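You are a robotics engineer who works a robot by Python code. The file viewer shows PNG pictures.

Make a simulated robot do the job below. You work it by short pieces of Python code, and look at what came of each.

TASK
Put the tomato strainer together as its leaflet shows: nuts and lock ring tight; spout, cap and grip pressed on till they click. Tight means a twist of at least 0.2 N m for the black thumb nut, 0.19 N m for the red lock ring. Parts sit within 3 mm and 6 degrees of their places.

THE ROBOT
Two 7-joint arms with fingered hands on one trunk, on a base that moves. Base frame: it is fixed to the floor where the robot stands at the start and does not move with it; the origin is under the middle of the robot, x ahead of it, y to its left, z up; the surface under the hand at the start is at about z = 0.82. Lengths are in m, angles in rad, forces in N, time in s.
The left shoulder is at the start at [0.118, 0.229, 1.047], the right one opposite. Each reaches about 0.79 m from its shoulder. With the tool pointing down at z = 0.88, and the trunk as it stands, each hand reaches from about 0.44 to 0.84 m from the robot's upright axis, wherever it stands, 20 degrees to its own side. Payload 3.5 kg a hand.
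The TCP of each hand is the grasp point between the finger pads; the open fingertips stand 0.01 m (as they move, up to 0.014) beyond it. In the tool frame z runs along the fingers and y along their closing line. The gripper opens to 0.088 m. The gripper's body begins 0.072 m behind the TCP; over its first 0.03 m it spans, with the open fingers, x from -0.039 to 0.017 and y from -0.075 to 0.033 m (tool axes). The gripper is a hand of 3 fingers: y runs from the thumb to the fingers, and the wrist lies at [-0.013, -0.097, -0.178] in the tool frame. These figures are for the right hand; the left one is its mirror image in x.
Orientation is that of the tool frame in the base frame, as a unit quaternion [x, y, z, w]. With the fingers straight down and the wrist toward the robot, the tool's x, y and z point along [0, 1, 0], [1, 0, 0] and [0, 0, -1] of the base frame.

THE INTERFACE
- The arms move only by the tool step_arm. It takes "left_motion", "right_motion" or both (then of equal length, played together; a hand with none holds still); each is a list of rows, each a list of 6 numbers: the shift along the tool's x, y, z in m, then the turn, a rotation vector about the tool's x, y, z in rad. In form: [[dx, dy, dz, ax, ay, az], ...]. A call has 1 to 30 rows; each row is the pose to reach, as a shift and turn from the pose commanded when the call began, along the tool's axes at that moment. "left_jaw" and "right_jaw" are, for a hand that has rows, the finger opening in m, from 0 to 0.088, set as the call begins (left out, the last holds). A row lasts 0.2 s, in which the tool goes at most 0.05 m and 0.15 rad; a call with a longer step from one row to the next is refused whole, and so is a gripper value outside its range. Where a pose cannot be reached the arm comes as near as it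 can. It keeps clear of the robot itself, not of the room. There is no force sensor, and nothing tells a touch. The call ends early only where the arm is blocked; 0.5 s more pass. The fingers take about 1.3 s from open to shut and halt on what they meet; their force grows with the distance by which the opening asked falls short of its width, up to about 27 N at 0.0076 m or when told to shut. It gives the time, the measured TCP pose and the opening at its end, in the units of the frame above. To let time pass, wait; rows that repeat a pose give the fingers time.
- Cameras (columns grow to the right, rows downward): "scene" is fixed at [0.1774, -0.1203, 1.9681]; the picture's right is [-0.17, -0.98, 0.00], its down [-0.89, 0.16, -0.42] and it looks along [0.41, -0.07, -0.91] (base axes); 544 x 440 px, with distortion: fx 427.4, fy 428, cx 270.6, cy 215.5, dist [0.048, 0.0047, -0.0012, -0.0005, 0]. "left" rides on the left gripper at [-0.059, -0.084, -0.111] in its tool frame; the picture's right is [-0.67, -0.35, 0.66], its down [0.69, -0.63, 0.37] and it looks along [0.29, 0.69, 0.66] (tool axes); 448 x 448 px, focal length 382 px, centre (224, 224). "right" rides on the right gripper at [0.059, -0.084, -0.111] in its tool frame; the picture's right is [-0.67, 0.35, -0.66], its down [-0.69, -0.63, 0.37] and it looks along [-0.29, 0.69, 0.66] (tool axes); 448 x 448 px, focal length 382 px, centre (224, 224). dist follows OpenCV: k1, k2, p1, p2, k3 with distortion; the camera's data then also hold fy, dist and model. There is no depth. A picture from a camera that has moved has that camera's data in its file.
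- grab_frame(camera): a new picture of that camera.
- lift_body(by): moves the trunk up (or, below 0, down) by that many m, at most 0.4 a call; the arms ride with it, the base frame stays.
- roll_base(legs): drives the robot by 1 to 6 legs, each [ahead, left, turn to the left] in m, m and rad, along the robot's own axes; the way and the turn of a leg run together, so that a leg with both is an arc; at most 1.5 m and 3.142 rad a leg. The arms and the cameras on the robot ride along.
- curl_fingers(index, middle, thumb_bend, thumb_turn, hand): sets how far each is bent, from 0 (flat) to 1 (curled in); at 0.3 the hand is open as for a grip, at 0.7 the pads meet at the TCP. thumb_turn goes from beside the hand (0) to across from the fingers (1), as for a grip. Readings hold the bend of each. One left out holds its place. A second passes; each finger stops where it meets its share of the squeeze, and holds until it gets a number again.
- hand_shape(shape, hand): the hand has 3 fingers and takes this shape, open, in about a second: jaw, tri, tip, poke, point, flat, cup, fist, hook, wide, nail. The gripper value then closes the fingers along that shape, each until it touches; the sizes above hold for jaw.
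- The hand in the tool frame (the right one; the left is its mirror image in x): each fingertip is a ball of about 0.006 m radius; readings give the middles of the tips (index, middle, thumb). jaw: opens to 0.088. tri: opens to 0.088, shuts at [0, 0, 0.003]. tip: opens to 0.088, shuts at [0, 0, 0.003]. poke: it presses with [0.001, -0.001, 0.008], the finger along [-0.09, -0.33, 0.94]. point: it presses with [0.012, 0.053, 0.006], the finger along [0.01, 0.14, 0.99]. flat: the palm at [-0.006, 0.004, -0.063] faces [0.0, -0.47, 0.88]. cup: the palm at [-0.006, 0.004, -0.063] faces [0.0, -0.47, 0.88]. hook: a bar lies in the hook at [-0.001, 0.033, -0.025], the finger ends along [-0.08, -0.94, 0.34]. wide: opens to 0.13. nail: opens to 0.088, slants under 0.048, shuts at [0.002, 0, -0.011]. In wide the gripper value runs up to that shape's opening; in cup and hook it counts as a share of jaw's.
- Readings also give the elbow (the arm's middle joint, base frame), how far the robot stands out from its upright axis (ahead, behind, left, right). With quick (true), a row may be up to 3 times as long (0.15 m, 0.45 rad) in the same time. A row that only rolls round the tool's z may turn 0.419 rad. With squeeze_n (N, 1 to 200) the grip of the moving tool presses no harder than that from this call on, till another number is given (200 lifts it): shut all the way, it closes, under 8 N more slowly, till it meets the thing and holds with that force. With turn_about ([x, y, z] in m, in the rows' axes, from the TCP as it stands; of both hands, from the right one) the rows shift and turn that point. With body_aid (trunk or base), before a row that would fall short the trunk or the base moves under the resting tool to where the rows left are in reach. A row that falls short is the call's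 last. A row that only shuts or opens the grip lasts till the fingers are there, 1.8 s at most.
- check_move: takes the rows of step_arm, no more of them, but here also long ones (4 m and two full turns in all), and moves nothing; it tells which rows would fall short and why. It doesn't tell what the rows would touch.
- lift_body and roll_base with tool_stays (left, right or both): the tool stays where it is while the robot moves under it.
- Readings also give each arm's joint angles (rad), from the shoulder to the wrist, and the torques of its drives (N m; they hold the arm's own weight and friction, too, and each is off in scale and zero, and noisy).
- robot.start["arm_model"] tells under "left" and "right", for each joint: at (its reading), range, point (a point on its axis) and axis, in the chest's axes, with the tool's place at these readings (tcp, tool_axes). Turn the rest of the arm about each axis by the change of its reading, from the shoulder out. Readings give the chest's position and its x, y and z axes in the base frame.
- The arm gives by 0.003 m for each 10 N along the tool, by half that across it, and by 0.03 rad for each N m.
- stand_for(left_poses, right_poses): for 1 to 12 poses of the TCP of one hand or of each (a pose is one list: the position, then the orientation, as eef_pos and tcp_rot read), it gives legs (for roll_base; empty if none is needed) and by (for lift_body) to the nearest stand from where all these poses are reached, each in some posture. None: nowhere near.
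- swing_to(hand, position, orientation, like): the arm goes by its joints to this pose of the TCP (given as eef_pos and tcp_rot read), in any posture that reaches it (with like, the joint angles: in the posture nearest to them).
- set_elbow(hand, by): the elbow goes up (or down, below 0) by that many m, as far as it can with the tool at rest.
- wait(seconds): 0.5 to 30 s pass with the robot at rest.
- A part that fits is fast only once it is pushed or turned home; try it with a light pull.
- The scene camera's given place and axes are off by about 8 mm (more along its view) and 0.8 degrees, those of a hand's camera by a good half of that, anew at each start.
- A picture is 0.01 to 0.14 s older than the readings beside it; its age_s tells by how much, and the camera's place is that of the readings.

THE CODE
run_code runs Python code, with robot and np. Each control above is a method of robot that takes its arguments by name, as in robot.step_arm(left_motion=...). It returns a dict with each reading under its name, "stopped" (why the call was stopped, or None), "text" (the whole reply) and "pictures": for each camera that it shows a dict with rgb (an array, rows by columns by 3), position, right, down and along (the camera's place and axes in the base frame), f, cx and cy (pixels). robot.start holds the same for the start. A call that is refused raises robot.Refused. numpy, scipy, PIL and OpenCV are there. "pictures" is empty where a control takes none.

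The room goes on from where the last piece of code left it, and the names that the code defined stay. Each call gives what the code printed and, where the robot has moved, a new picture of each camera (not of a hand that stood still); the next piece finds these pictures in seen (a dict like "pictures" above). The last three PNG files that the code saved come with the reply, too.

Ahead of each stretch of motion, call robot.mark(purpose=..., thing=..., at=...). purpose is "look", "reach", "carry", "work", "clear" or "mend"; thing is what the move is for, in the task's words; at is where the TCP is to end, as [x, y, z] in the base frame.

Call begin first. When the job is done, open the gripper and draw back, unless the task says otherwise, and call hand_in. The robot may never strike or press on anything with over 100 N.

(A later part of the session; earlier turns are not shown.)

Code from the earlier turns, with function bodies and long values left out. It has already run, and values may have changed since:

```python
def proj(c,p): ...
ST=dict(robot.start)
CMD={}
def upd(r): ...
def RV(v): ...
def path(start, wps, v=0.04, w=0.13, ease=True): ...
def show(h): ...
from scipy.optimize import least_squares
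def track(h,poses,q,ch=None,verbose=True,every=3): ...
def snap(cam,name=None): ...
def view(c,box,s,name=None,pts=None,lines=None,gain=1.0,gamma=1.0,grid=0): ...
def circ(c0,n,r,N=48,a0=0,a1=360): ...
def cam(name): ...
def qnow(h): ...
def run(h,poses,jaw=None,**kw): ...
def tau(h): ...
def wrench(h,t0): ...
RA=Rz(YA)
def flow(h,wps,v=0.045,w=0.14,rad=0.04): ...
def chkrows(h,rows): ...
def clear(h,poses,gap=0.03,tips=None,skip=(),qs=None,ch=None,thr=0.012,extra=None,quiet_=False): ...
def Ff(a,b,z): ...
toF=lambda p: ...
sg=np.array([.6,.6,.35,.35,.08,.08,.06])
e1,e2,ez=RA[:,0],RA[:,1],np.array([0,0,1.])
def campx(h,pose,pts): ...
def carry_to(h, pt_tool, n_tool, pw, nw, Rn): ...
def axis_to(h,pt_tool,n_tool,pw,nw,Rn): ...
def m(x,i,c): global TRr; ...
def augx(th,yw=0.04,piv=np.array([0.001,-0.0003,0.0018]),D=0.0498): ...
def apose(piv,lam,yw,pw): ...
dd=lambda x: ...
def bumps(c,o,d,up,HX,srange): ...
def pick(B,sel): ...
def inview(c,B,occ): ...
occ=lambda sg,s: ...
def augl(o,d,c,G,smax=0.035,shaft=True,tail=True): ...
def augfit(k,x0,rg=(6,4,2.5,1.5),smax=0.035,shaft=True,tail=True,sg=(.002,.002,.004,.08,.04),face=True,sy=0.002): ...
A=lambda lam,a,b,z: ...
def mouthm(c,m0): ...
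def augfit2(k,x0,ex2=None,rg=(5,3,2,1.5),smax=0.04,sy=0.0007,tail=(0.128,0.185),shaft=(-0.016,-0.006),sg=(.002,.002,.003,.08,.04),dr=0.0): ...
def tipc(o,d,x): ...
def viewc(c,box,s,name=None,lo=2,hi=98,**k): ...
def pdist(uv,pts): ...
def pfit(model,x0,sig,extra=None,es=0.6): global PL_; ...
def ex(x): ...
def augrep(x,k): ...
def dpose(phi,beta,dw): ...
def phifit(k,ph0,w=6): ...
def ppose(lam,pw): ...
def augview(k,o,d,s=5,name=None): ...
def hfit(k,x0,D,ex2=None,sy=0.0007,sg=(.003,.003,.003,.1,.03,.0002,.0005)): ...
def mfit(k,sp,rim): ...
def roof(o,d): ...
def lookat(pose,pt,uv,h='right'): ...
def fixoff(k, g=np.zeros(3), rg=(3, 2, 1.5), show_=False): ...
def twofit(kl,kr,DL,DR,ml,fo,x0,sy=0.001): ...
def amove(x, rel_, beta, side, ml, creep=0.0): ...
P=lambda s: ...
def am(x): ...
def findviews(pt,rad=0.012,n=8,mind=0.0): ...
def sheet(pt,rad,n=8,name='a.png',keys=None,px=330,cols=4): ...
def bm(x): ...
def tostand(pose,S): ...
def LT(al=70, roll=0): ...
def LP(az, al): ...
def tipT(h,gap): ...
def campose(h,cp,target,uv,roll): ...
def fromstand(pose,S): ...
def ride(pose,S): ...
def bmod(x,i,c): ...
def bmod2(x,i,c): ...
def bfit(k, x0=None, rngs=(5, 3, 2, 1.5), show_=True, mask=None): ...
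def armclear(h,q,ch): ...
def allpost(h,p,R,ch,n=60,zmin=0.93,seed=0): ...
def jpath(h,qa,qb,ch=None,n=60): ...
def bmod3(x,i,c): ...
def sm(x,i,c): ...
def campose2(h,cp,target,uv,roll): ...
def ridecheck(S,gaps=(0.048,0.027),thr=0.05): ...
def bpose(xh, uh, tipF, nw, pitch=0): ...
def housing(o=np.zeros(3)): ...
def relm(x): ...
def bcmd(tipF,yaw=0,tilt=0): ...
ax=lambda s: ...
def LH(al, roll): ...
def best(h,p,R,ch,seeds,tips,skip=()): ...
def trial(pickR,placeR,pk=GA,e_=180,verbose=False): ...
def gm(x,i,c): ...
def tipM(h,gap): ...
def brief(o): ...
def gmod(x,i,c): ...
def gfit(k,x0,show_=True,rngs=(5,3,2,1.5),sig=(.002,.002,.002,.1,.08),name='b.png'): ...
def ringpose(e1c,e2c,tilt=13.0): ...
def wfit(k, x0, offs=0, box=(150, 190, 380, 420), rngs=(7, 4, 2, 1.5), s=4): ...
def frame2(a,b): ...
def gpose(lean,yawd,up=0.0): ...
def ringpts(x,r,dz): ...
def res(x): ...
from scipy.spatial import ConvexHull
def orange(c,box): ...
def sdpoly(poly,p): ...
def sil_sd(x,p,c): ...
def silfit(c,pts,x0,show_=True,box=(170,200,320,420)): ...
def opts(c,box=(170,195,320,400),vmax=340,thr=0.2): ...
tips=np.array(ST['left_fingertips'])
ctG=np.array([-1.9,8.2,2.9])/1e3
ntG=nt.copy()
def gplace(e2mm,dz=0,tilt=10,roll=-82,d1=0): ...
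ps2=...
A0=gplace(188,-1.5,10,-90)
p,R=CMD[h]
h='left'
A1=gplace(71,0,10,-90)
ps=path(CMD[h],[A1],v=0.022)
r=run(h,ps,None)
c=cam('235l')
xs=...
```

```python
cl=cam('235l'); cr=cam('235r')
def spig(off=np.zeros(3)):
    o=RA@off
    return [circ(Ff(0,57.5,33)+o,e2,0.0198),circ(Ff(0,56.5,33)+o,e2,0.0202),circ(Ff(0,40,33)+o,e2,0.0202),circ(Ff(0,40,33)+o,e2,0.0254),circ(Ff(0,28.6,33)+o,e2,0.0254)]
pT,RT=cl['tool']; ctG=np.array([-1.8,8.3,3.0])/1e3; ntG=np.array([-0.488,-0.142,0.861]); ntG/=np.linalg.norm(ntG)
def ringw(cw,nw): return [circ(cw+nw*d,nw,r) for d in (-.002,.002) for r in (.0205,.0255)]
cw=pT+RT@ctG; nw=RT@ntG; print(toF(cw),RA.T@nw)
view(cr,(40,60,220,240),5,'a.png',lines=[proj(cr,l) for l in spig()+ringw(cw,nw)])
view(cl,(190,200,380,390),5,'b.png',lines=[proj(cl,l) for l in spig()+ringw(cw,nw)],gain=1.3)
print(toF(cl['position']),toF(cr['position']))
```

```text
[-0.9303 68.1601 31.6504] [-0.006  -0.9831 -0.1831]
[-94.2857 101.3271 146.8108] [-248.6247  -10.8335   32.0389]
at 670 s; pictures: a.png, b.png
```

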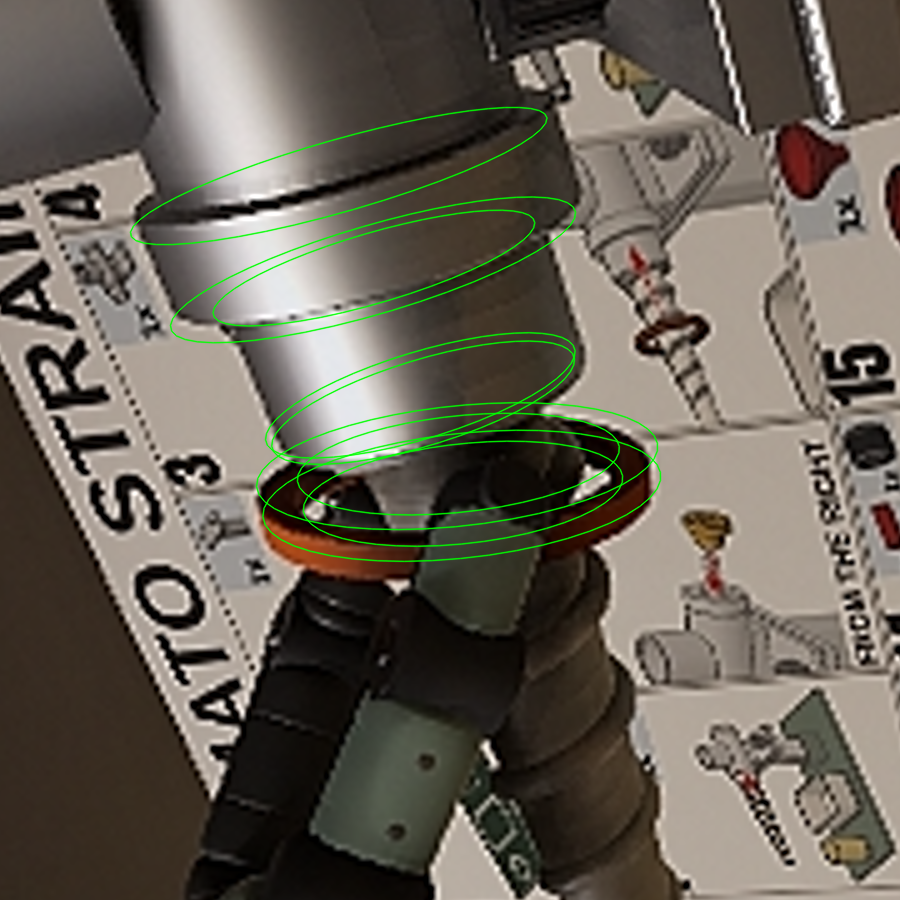

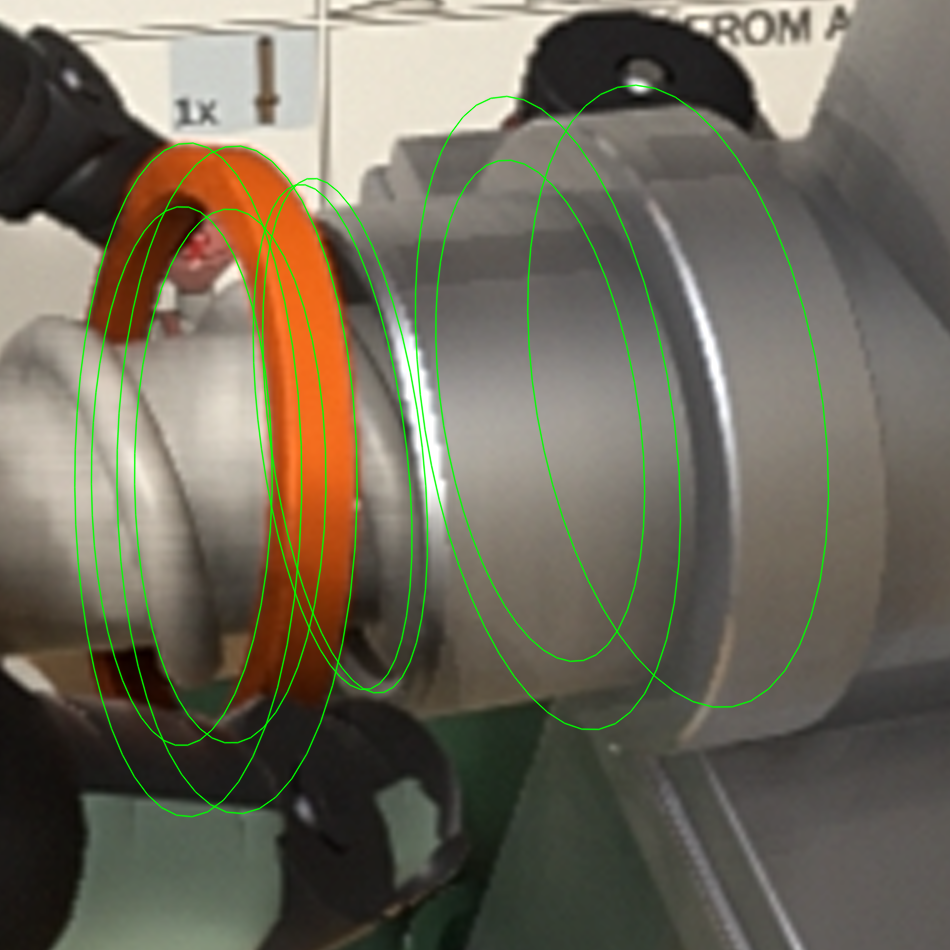

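```python
def px5(pts,x0,y0,s=5): return (np.array(pts,float)+0.5)/s-0.5+np.array([x0,y0])
def dpoly(q,p):
    a=q[:-1]; d=q[1:]-a; o=[]
    for x in p:
        t=np.clip(((x-a)*d).sum(1)/((d*d).sum(1)+1e-12),0,1); e=x-(a+d*t[:,None]); i=np.argmin((e*e).sum(1))
        o.append(np.linalg.norm(e[i])*np.sign(d[i,0]*e[i,1]-d[i,1]*e[i,0]))
    return np.array(o)
def hull(c,cs):
    o=np.vstack([proj(c,x) for x in cs]); o=o[ConvexHull(o).vertices]; return np.vstack([o,o[:1]])
OR_=dict(sp=px5([(226,330),(275,440),(553,242),(585,355)],40,60),mo=px5([(300,462),(350,471),(400,463),(560,398)],40,60),cf=px5([(190,322),(250,323),(350,300),(450,272),(530,238)],40,60),cs=px5([(137,212),(166,303),(553,110),(579,192)],40,60),rg=px5([(258,510),(268,545),(320,573),(390,580),(600,532),(645,500),(651,470),(630,438),(590,423),(280,470)],40,60))
OL_=dict(sp=px5([(345,211),(500,197),(440,715),(550,702)],190,200),mo=px5([(400,290),(432,400),(447,500),(445,620)],190,200),cf=px5([(660,200),(712,320),(738,480),(732,620),(700,720)],190,200),cr=px5([(820,220),(870,370),(885,510),(870,640)],190,200),ju=px5([(640,250),(680,380),(693,500),(680,620)],190,200))
def smod(x,k):
    o=RA@(x[0:3] if k=='l' else x[3:6])/1e3; rs_,rc,ec,er=x[6:10]
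    return dict(mo=circ(Ff(0,56.8,33)+o,e2,rs_/1e3,N=96),ju=circ(Ff(0,ec,33)+o,e2,rs_/1e3,N=96),cf=circ(Ff(0,ec-0.4,33)+o,e2,rc/1e3,N=96),cr=circ(Ff(0,er,33)+o,e2,rc/1e3,N=96))
def res(x):
    o=[]
    for k,c_,O in (('l',cl,OL_),('r',cr,OR_)):
        M=smod(x,k)
        for n_,p_ in O.items():
            if n_=='sp': q=hull(c_,[M['mo'],M['ju']])
            elif n_=='cs': q=hull(c_,[M['cf'],M['cr']])
            elif n_=='rg': q=hull(c_,ringw(cw+RA@(x[3:6]-x[0:3])/1e3,nw)[1::2])
            else: q=proj(c_,M[n_])
            o+=list(dpoly(q,p_))
    return np.r_[o,(x[6]-20.2)/0.5,(x[7]-25.4)/0.5,x[3]/2]
s=least_squares(res,np.array([-2,-1,-1,0.1,0.3,-1,20.2,25.4,38,27.]),diff_step=1e-3); x=s.x; print(x.round(2),np.std(s.fun).round(2),np.sqrt(np.diag(np.linalg.inv(s.jac.T@s.jac))).round(2)*0.5)
print('ring centre relative to mouth (e1,e2,z)',toF(cw)-np.array([0,57.5,33])-x[:3])
view(cr,(40,60,220,240),5,'a.png',lines=[proj(cr,l) for l in list(smod(x,'r').values())+ringw(cw+RA@(x[3:6]-x[0:3])/1e3,nw)])
view(cl,(190,200,380,390),5,'b.png',lines=[proj(cl,l) for l in list(smod(x,'l').values())],gain=1.3)
xsp=x.copy()
```

```text
[-1.6  -1.58 -2.07  0.77  1.29 -0.96 20.23 25.5  37.48 25.72] 0.72 [0.145 0.1   0.15  0.675 0.21  0.1   0.08  0.11  0.11  0.155]
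ring centre relative to mouth (e1,e2,z) [ 0.6729 12.2441  0.7176]
at 670 s; pictures: a.png, b.png
```

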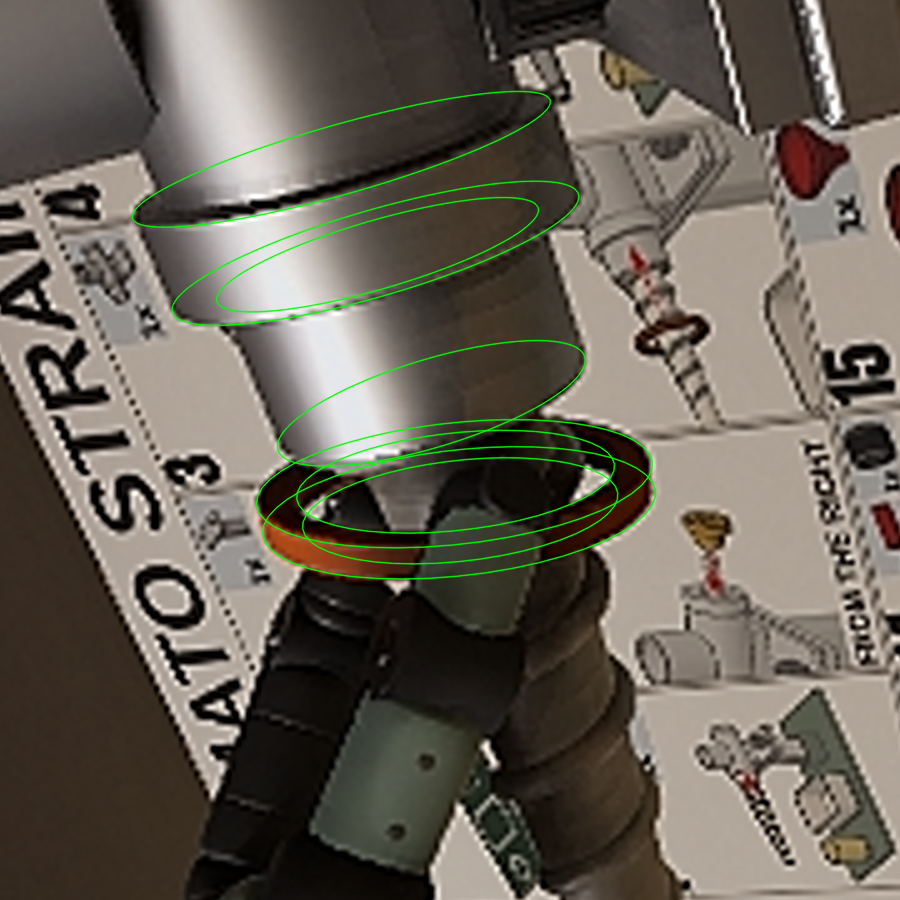

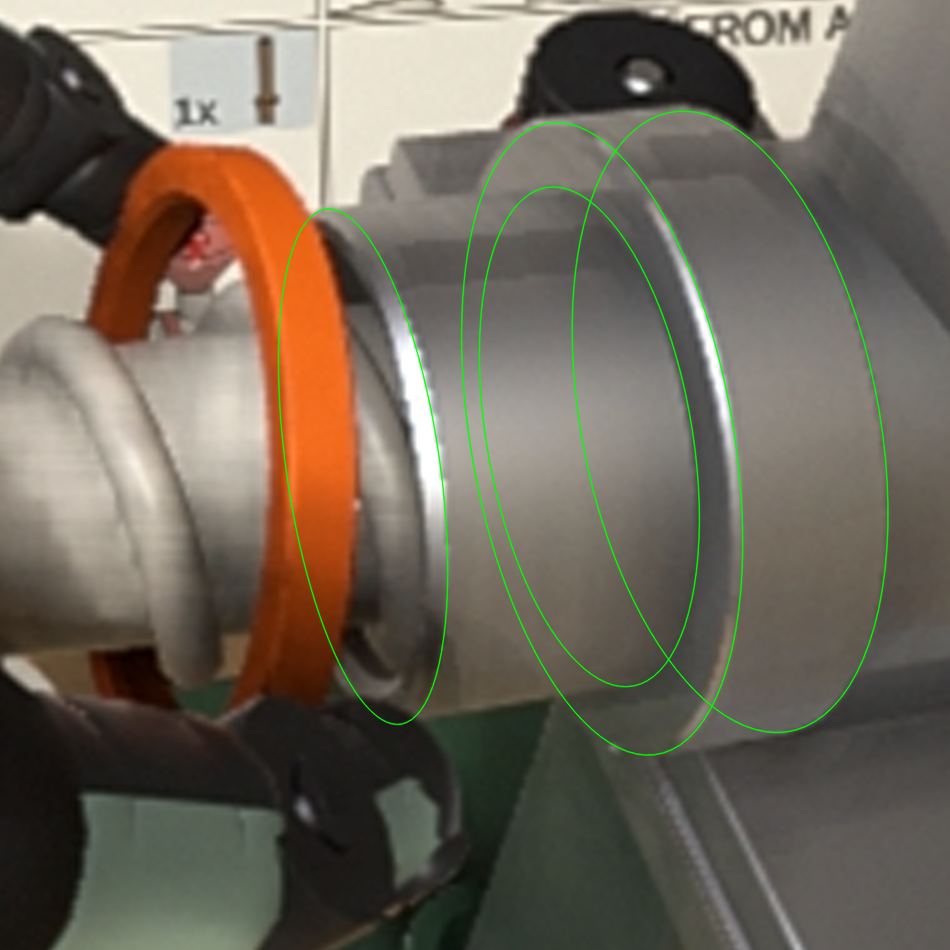

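```python
h='left'
p,R=CMD[h]; c0=p+R@ctG
def gstep(mid,dz,untilt):
    Rn=RV(e1*np.radians(untilt)*sg)@R
    return (c0+RA@np.array([-0.67,mid-69.74,dz-0.72])/1e3-Rn@ctG,Rn)
sg=1
if (RV(e1*0.1)@R@ntG)[2]<(R@ntG)[2]: sg=-1
ps=[gstep(65,0.6,2),gstep(61,0.5,4),gstep(58,0.3,5.5),gstep(55.5,0.15,6),gstep(53,0,6),gstep(50.5,0,6)]
print(RA.T@ps[-1][1]@ntG); clear(h,ps[-1:],tips=tips,thr=0.012)
robot.mark(purpose='work',thing='orange gasket',at=list(ps[-1][0]))
t0=tau(h)
r=run(h,ps,None); show(h); print(r['stopped'],ST['left_fingertips'],wrench(h,t0))
snap('left','236l'); snap('right','236r')
view(cam('236r'),(40,60,220,240),5,'a.png'); view(cam('236l'),(150,190,350,400),4.5,'b.png',gain=1.3)
```

```text
[-0.0022 -0.9968 -0.0797]
clear: [(-1.0, 'barrel', 0, 'indextip'), (1.8, 'collar', 0, 'thumbtip'), (3.6, 'auger', 0, 'indextip')]
left t 671.3 pos [ 0.5704 -0.6139  0.9905] err [ 1.2328 -0.1513  1.2504] rot err [-0.0839  0.2772 -0.242 ] gap 0.041 
   q [1.838, 0.412, -1.093, 1.553, 0.979, -1.599, 2.89] tau [15.23, 3.56, 6.29, -0.02, -0.73, 0.16, 0.02]
None [[-0.0074, 0.0351, 0.0052], [0.0101, 0.0537, 0.0029], [-0.0004, -0.0196, 0.0037]] [ 1.896   1.6482 -0.3245  0.1124  0.2008 -0.1267]
at 671 s; pictures: scene, left, a.png, b.png
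```

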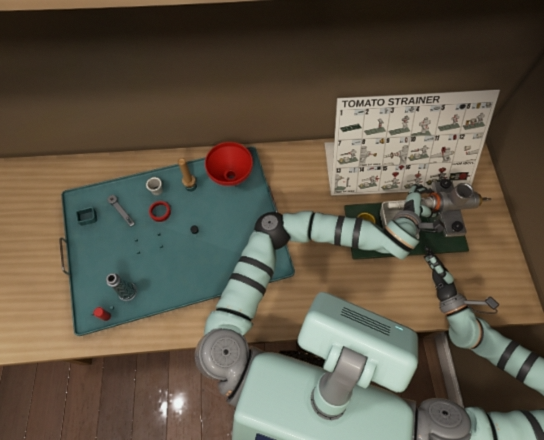

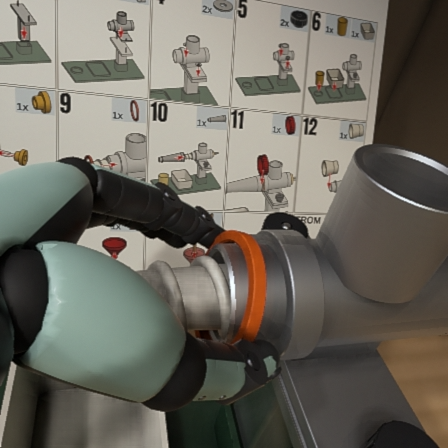

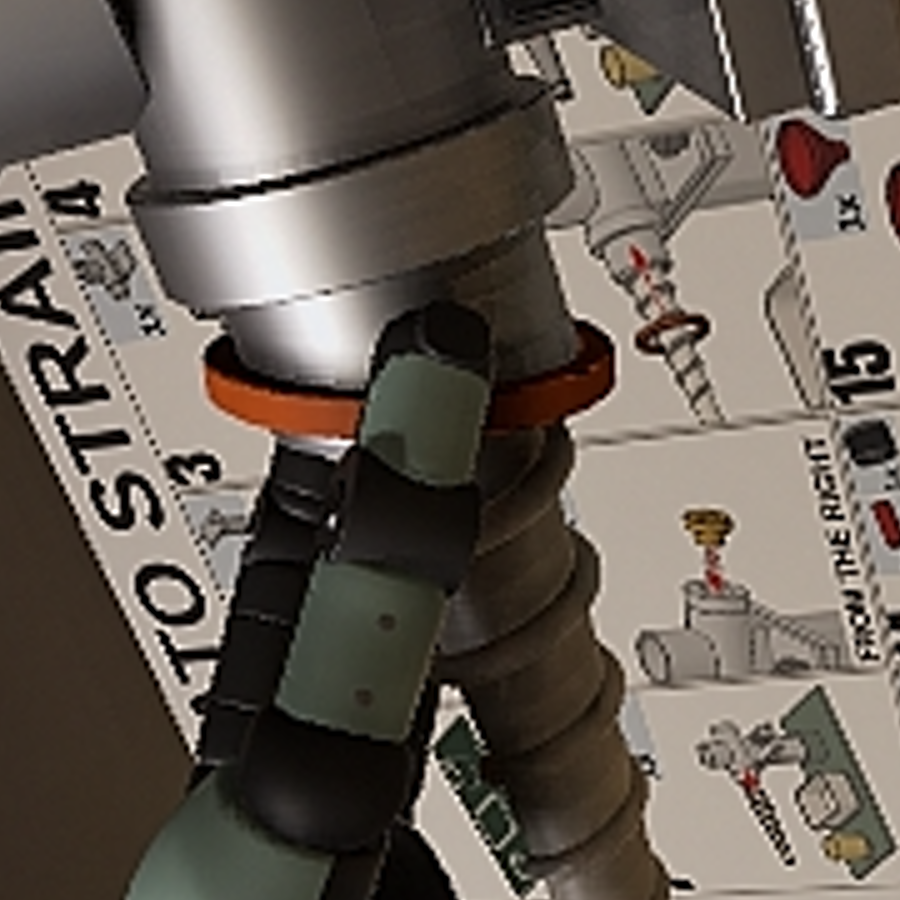

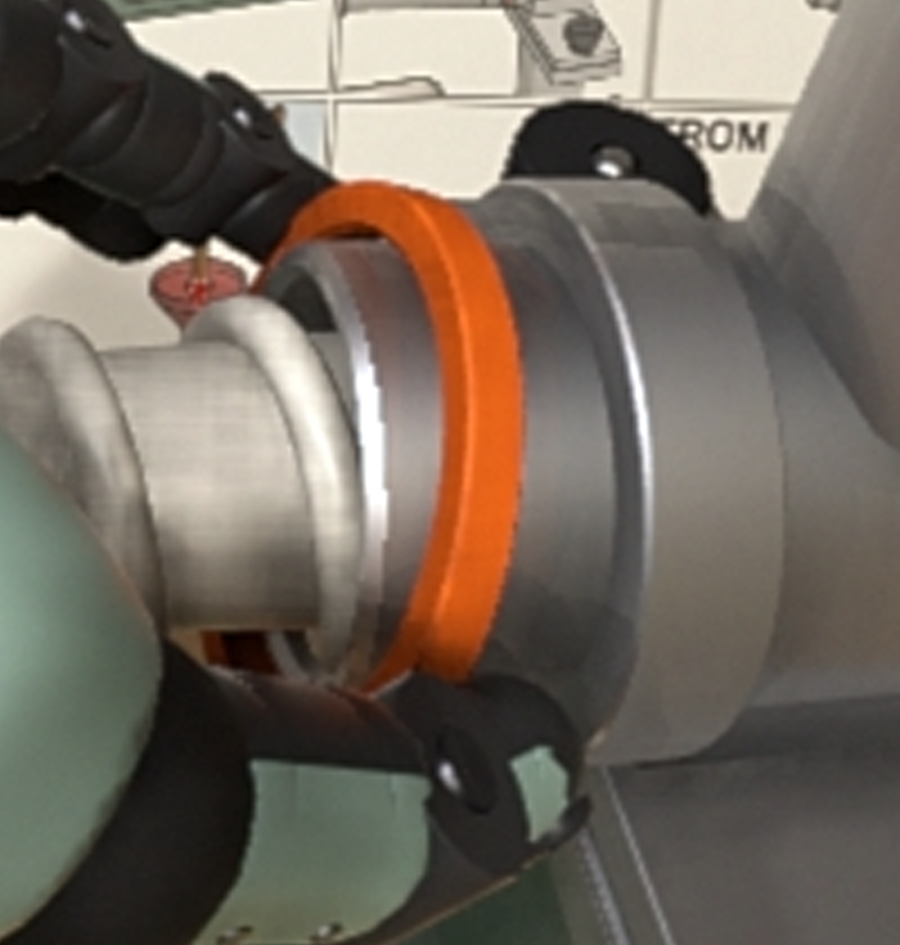

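```python
h='left'
r=robot.curl_fingers(index=0.37,thumb_bend=0.5,hand='left'); upd(r)
print(ST['left_bend'],ST['left_fingertips'])
snap('left','237l'); snap('right','237r')
view(cam('237r'),(40,60,220,240),5,'a.png'); view(cam('237l'),(150,190,350,400),4.5,'b.png',gain=1.3)
pT,RT=cam('237l')['tool']; tips=np.array(ST['left_fingertips'])
print([ (toF(pT+RT@t)-xsp[:3]).round(1) for t in tips])
```

```text
[0.38, 0.27, 0.47, 0.99] [[-0.006, 0.0421, 0.0029], [0.0101, 0.0537, 0.0029], [-0.0003, -0.0304, 0.0032]]
[array([35. , 55. , 37.9]), array([45.3, 65.5, 24.6]), array([-37.2,  48.1,  32.7])]
at 672 s; pictures: scene, left, a.png, b.png
```

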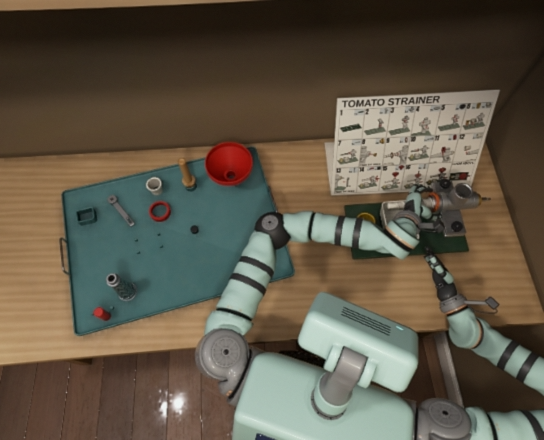

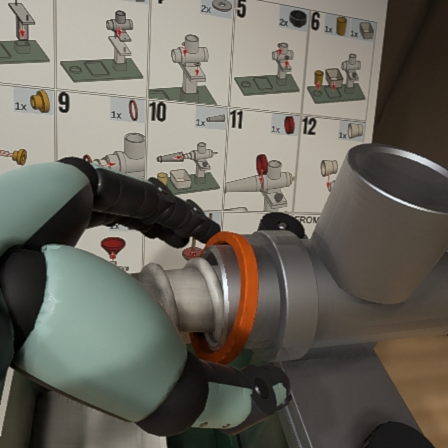

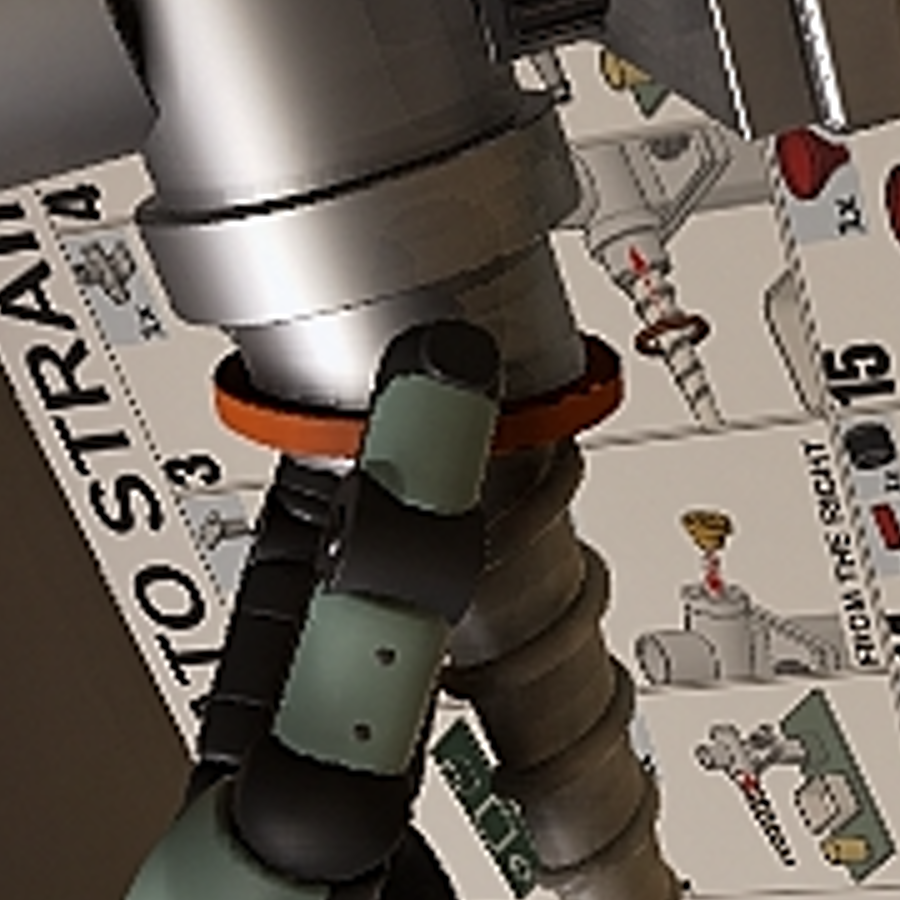

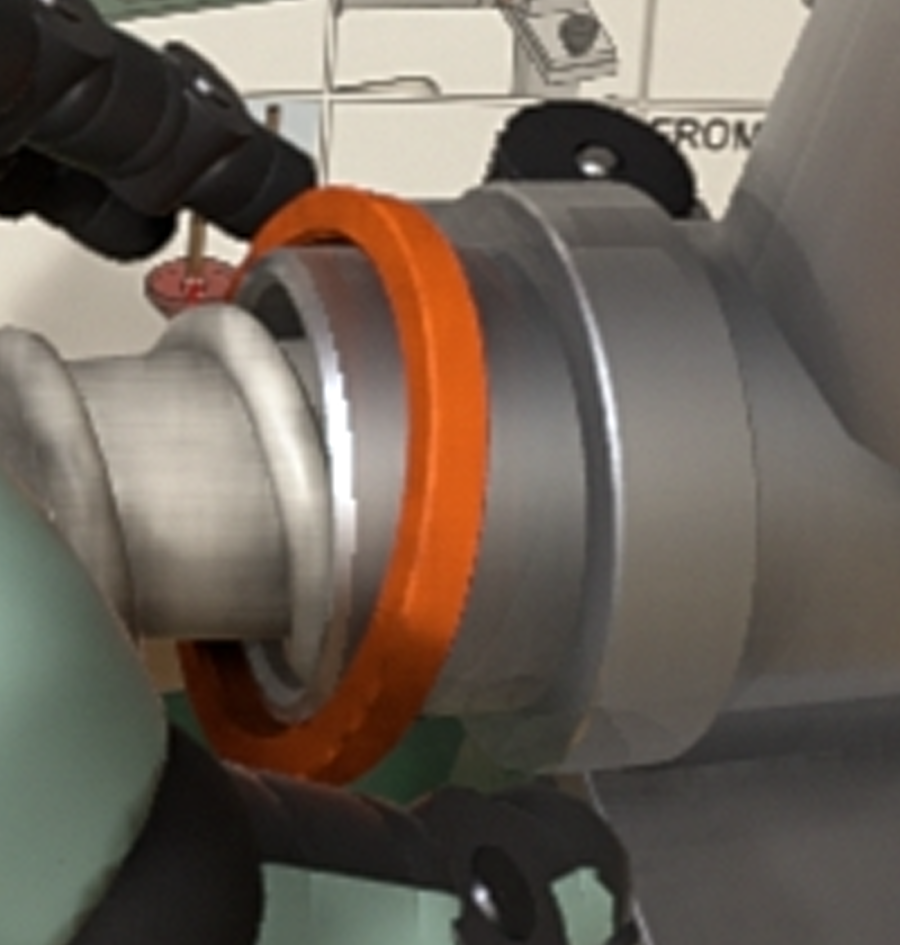

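```python
cl=cam('237l'); cr=cam('237r')
P45=lambda p:px5(p,150,190,4.5)
OL_=dict(sp=P45([(330,246),(400,246),(440,716),(560,712)]),mo=P45([(330,330),(351,430),(356,520),(345,640)]),cf=P45([(545,215),(595,320),(622,470),(617,620),(592,730)]),cr=P45([(700,240),(742,380),(755,520),(745,640)]),ju=P45([(535,300),(575,390),(585,520),(577,620)]),
  rg=P45([(262,232),(320,186),(400,200),(455,260),(485,380),(488,480),(465,600),(420,712),(360,778),(200,735),(180,660)]),ri=P45([(380,290),(405,380),(406,480),(385,590),(340,690),(280,735),(225,715)]))
OR_=dict(sp=px5([(228,332),(240,360),(553,242),(580,335)],40,60),cf=px5([(190,322),(250,323),(350,300),(450,272),(530,238)],40,60),cs=px5([(137,212),(166,303),(553,110),(579,192)],40,60),rg=px5([(228,358),(215,392),(222,420),(270,447),(340,457),(520,455),(590,428),(620,400),(621,365),(600,342)],40,60))
def gm2(x,k):
    o=RA@(x[0:3] if k=='l' else x[3:6])/1e3
    c_=Ff(x[6],x[7],33+x[8])+o; n=RA@np.array([x[9],-1,x[10]]); n/=np.linalg.norm(n); return c_,n
def jres(x,OL_,OR_,cl,cr):
    o=[]
    for k,c_,O in (('l',cl,OL_),('r',cr,OR_)):
        M=smod(np.r_[x[:6],xsp[6:]],k); cw_,n=gm2(x,k)
        for n_,p_ in O.items():
            if n_=='sp': q=hull(c_,[M['mo'],M['ju']])
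            elif n_=='cs': q=hull(c_,[M['cf'],M['cr']])
            elif n_=='rg': q=hull(c_,ringw(cw_,n)[1::2])
            elif n_=='ri': q=proj(c_,circ(cw_-n*0.002,n,x[11]/1e3,N=96))
            else: q=proj(c_,M[n_])
            o+=list(dpoly(q,p_))
    return np.r_[o,(x[3]-0.8)/1,(x[11]-20.8)/1]
s=least_squares(jres,np.r_[xsp[:6],0.1,53,-0.3,-0.15,-0.1,20.8],diff_step=1e-3,args=(OL_,OR_,cl,cr)); x=s.x; print(x.round(2),np.std(s.fun).round(2))
cw_,n=gm2(x,'l'); q=np.array([toF(a)-x[:3]-[0,0,33] for a in circ(cw_,n,0.023,N=12)]); print(q.round(1))
pT,RT=cl['tool'];print([ (toF(pT+RT@t)-x[:3]-[0,0,33]).round(1) for t in tips]); xj=x.copy()
view(cr,(40,60,220,240),5,'a.png',lines=[proj(cr,l) for l in list(smod(np.r_[x[:6],xsp[6:]],'r').values())+ringw(*gm2(x,'r'))])
view(cl,(150,190,350,400),4.5,'b.png',lines=[proj(cl,l) for l in list(smod(np.r_[x[:6],xsp[6:]],'l').values())+ringw(*gm2(x,'l'))],gain=1.3)
```

```text
[-1.48  0.95 -1.53  0.94  1.17 -1.05  0.08 54.69  0.46 -0.01 -0.26 20.91] 0.85
[[-22.9  55.    0.5]
 [-19.8  57.8 -10.7]
 [-11.4  59.8 -18.8]
 [  0.2  60.4 -21.8]
 [ 11.6  59.5 -18.8]
 [ 20.   57.3 -10.7]
 [ 23.1  54.4   0.5]
 [ 20.   51.6  11.6]
 [ 11.5  49.6  19.8]
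 [  0.   49.   22.7]
 [-11.5  49.9  19.8]
 [-19.9  52.1  11.6]
 [-22.9  55.    0.5]]
[array([34.9, 52.5,  4.4]), array([45.2, 63. , -8.9]), array([-37.3,  45.6,  -0.9])]
at 672 s; pictures: a.png, b.png
```

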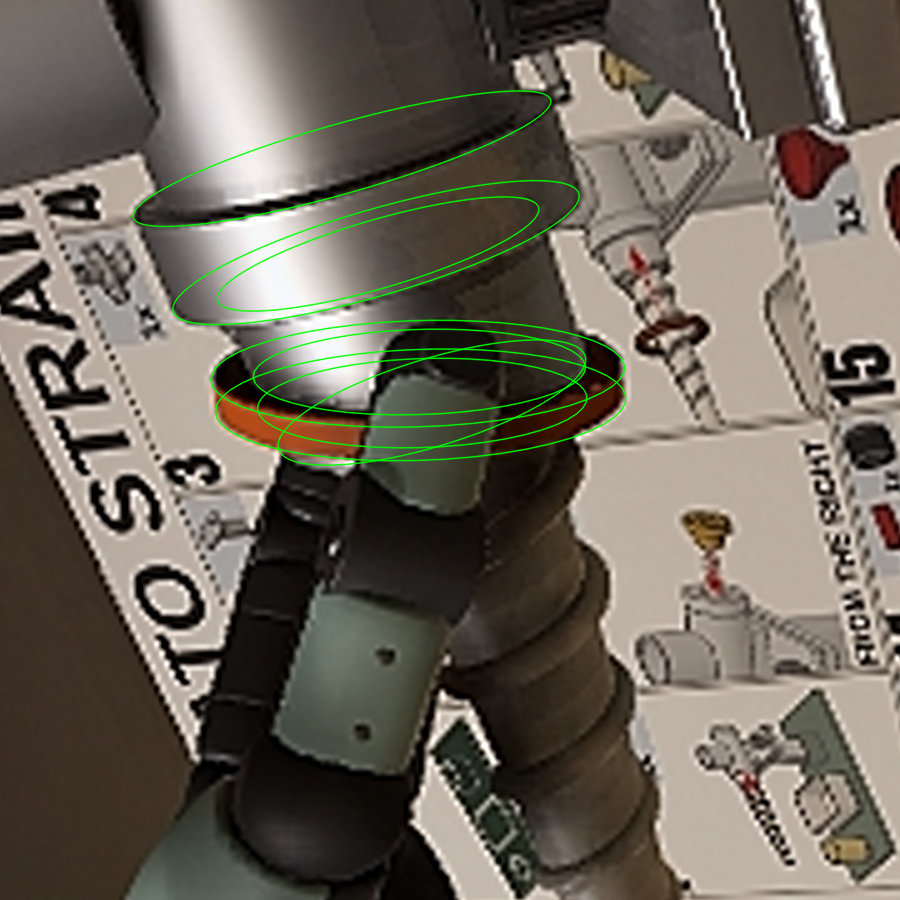

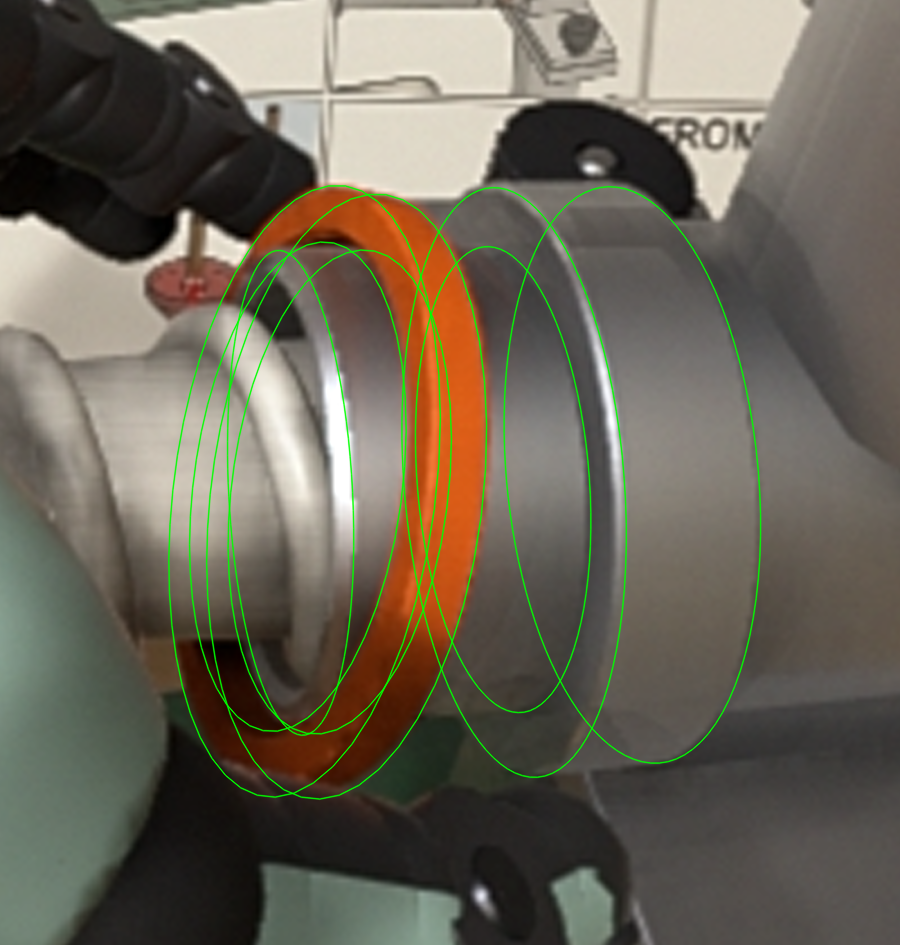

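```python
h='left'
p,R=CMD[h]; th=tips[2].copy(); S0=np.array([-37.3,45.6,-0.9]); w0=p+R@th
def thp(S,steep): 
    Rn=RV(-e1*np.radians(steep)*sg)@R
    return (w0+RA@(np.array(S)-S0)/1e3-Rn@th,Rn)
ps=[thp((-36,45.5,13),2),thp((-27,45,27),5),thp((-13,44,35),8),thp((-2,43.2,34.5),10),thp((0,43,31.5),10),thp((0,43,29.8),10)]
ps2=[thp((0,45,29.8),10),thp((0,47.2,29.8),10)]
print(RA.T@ps[-1][1][:,2]); clear(h,ps+ps2,tips=tips,thr=0.012)
if chkrows(h,ps+ps2):
    robot.mark(purpose='mend',thing='orange gasket',at=list(ps2[-1][0]))
    t0=tau(h)
    r=run(h,ps,None); show(h); print(r['stopped'],ST['left_fingertips'],wrench(h,t0))
    snap('left','238l'); snap('right','238r')
    view(cam('238r'),(20,60,200,240),5,'a.png'); view(cam('238l'),(150,230,368,448),4,'b.png',gain=1.3)
```

```text
[ 0.1211 -0.7096 -0.6941]
clear: [(-1.3, 'collar', 5, 'thumbtip'), (0.5, 'barrel', 5, 'thumbtip'), (8.1, 'auger', 7, 'thumbtip')]
left 8 rows: every row is in reach
left t 673.8 pos [ 0.6047 -0.6223  1.023 ] err [-1.2159 -1.4812  1.8577] rot err [-0.3251  0.1076 -0.0745] gap 0.0564 
   q [1.916, 0.347, -0.979, 1.299, 1.127, -1.646, 2.581] tau [14.93, 4.7, 5.24, 0.31, -0.46, 0.05, 0.0]
None [[-0.0051, 0.0413, 0.0027], [0.0101, 0.0537, 0.0029], [0.0, -0.0289, 0.0036]] [ 0.1284 -1.7398  1.5292  0.47    0.1454  0.2414]
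at 674 s; pictures: scene, left, a.png, b.png
```

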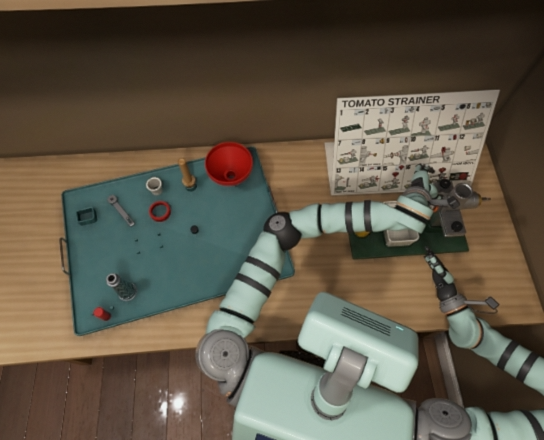

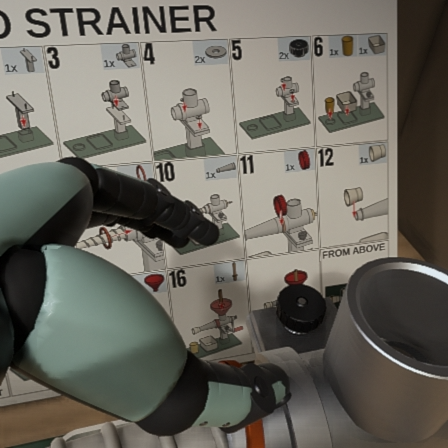

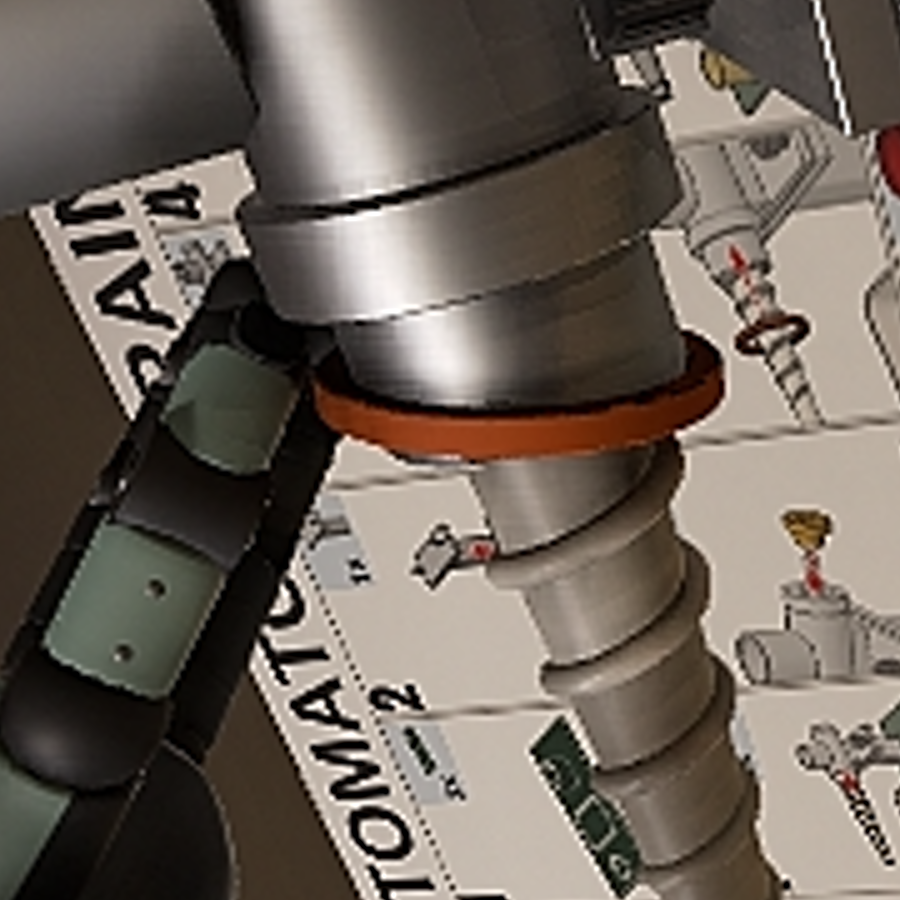

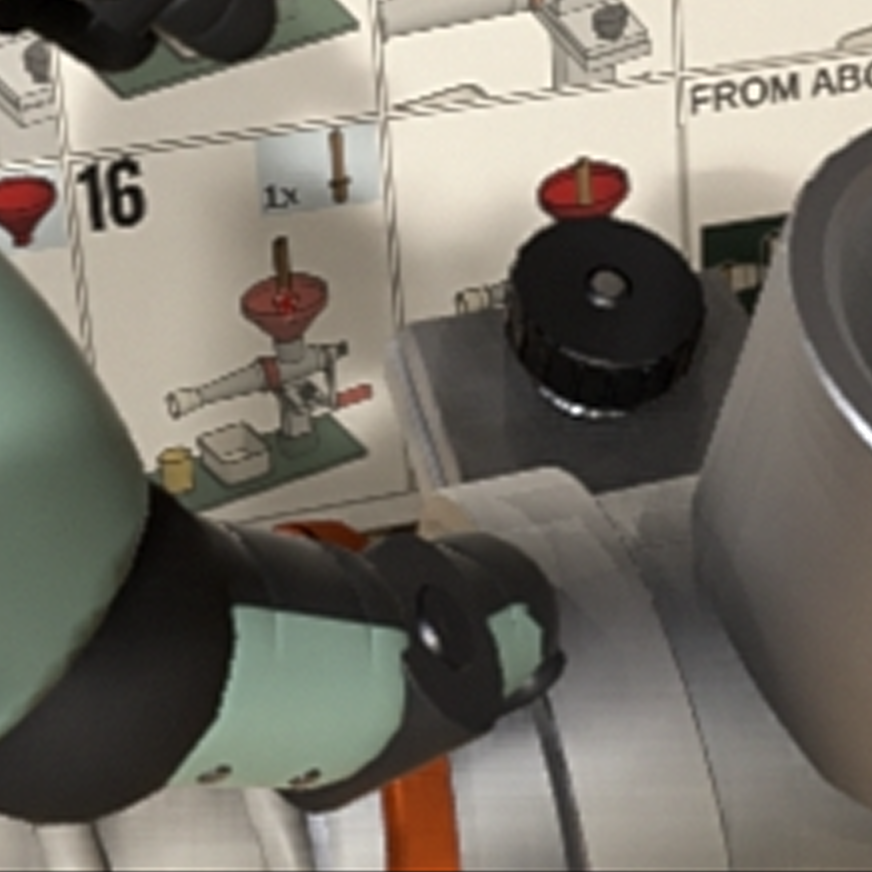

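```python
h='left'
ps2=[thp((-1,45,29.3),10),thp((-1,47.4,29.2),10)]
t0=tau(h)
r=run(h,ps2,None); show(h); print(r['stopped'],ST['left_fingertips'],wrench(h,t0))
snap('left','239l'); snap('right','239r')
view(cam('239r'),(20,60,200,240),5,'a.png')
```

```text
left t 675.3 pos [ 0.605  -0.6181  1.0209] err [-0.4009 -1.764   0.3577] rot err [-0.3251  0.1076 -0.0745] gap 0.0564 
   q [1.908, 0.361, -0.977, 1.326, 1.131, -1.66, 2.594] tau [15.24, 4.76, 5.55, 0.09, -0.38, -0.01, -0.07]
None [[-0.0051, 0.0413, 0.0027], [0.0101, 0.0537, 0.0029], [-0.0002, -0.0298, 0.003]] [-0.3919  0.1842 -1.0879 -0.295  -0.1982  0.0488]
at 676 s; pictures: scene, left, a.png
```

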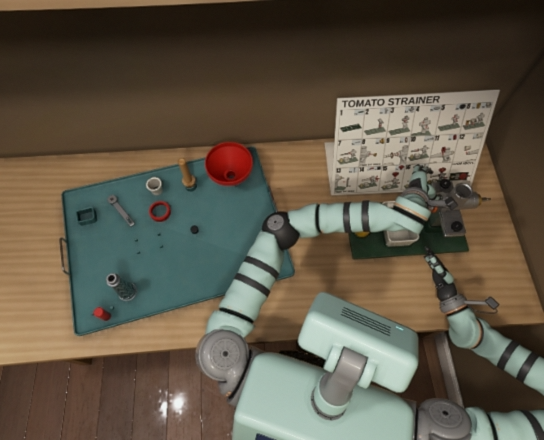

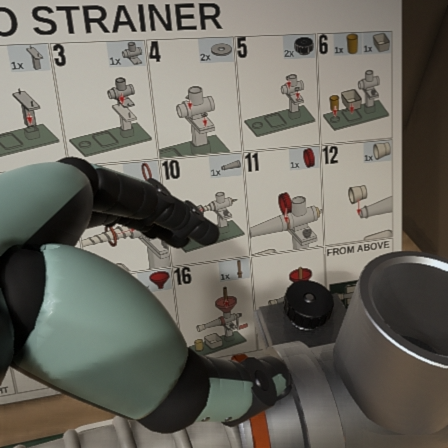

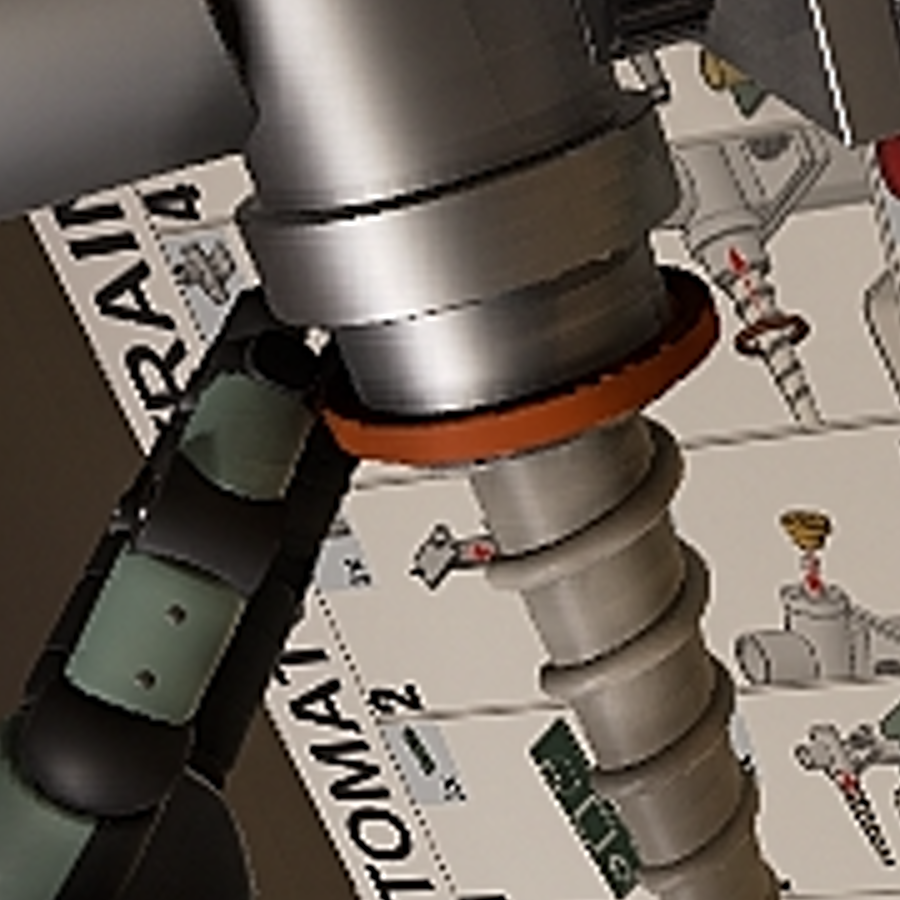

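```python
h='left'
ti=np.array([-5.3,34.8,3.1])/1e3; tt=np.array([0,-20.0,3.8])/1e3
def pushpose(e2mm,dz=0,d1=0,pitch=42):
    z=-e2*np.cos(np.radians(pitch))-ez*np.sin(np.radians(pitch))
    Rn=frame2(e1,z)@frame2(ti-tt,np.array([0,0,1.])).T
    w=w0+RA@(np.array([d1,e2mm,dz])-S0)/1e3
    return (w-Rn@((ti+tt)/2),Rn)
PP=pushpose(65)
ps=[thp((-1,47.4,34),10),thp((-9,54,38),10),thp((-25,62,30),9),(PP[0]+ez*0.013,PP[1]),PP]
clear(h,ps[1:],tips=tips,thr=0.012); clear(h,[pushpose(47)],tips=np.array([ti,tips[1],tt]),thr=0.012)
if chkrows(h,ps+[pushpose(47)]):
    robot.mark(purpose='work',thing='orange gasket',at=list(pushpose(47)[0]))
    r=run(h,ps,None); show(h)
    r=robot.curl_fingers(index=0.44,thumb_bend=0.575,hand='left'); upd(r)
    print(ST['left_bend'],ST['left_fingertips'])
    snap('left','240l'); snap('right','240r')
    view(cam('240r'),(40,60,220,240),5,'a.png'); view(cam('240l'),(150,190,350,400),4.5,'b.png',gain=1.3)
```

```text
clear: [(7.2, 'barrel', 3, 'indextip'), (11.0, 'auger', 3, 'indextip')]
clear: [(-1.4, 'barrel', 0, 'indextip'), (2.2, 'collar', 0, 'indextip'), (4.5, 'auger', 0, 'indextip')]
left 6 rows: every row is in reach
left t 677.3 pos [ 0.5714 -0.5969  0.9908] err [0.4281 0.6553 1.5537] rot err [-0.2686 -0.1482 -0.1128] gap 0.0555 
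   q [1.789, 0.422, -0.942, 1.536, 1.175, -1.667, 2.658] tau [15.17, 4.26, 5.73, 0.09, -0.34, 0.07, -0.08]
[0.44, 0.27, 0.49, 0.99] [[-0.0049, 0.0344, 0.0034], [0.0101, 0.0537, 0.0029], [-0.0012, -0.0212, 0.0034]]
at 678 s; pictures: scene, left, a.png, b.png
```

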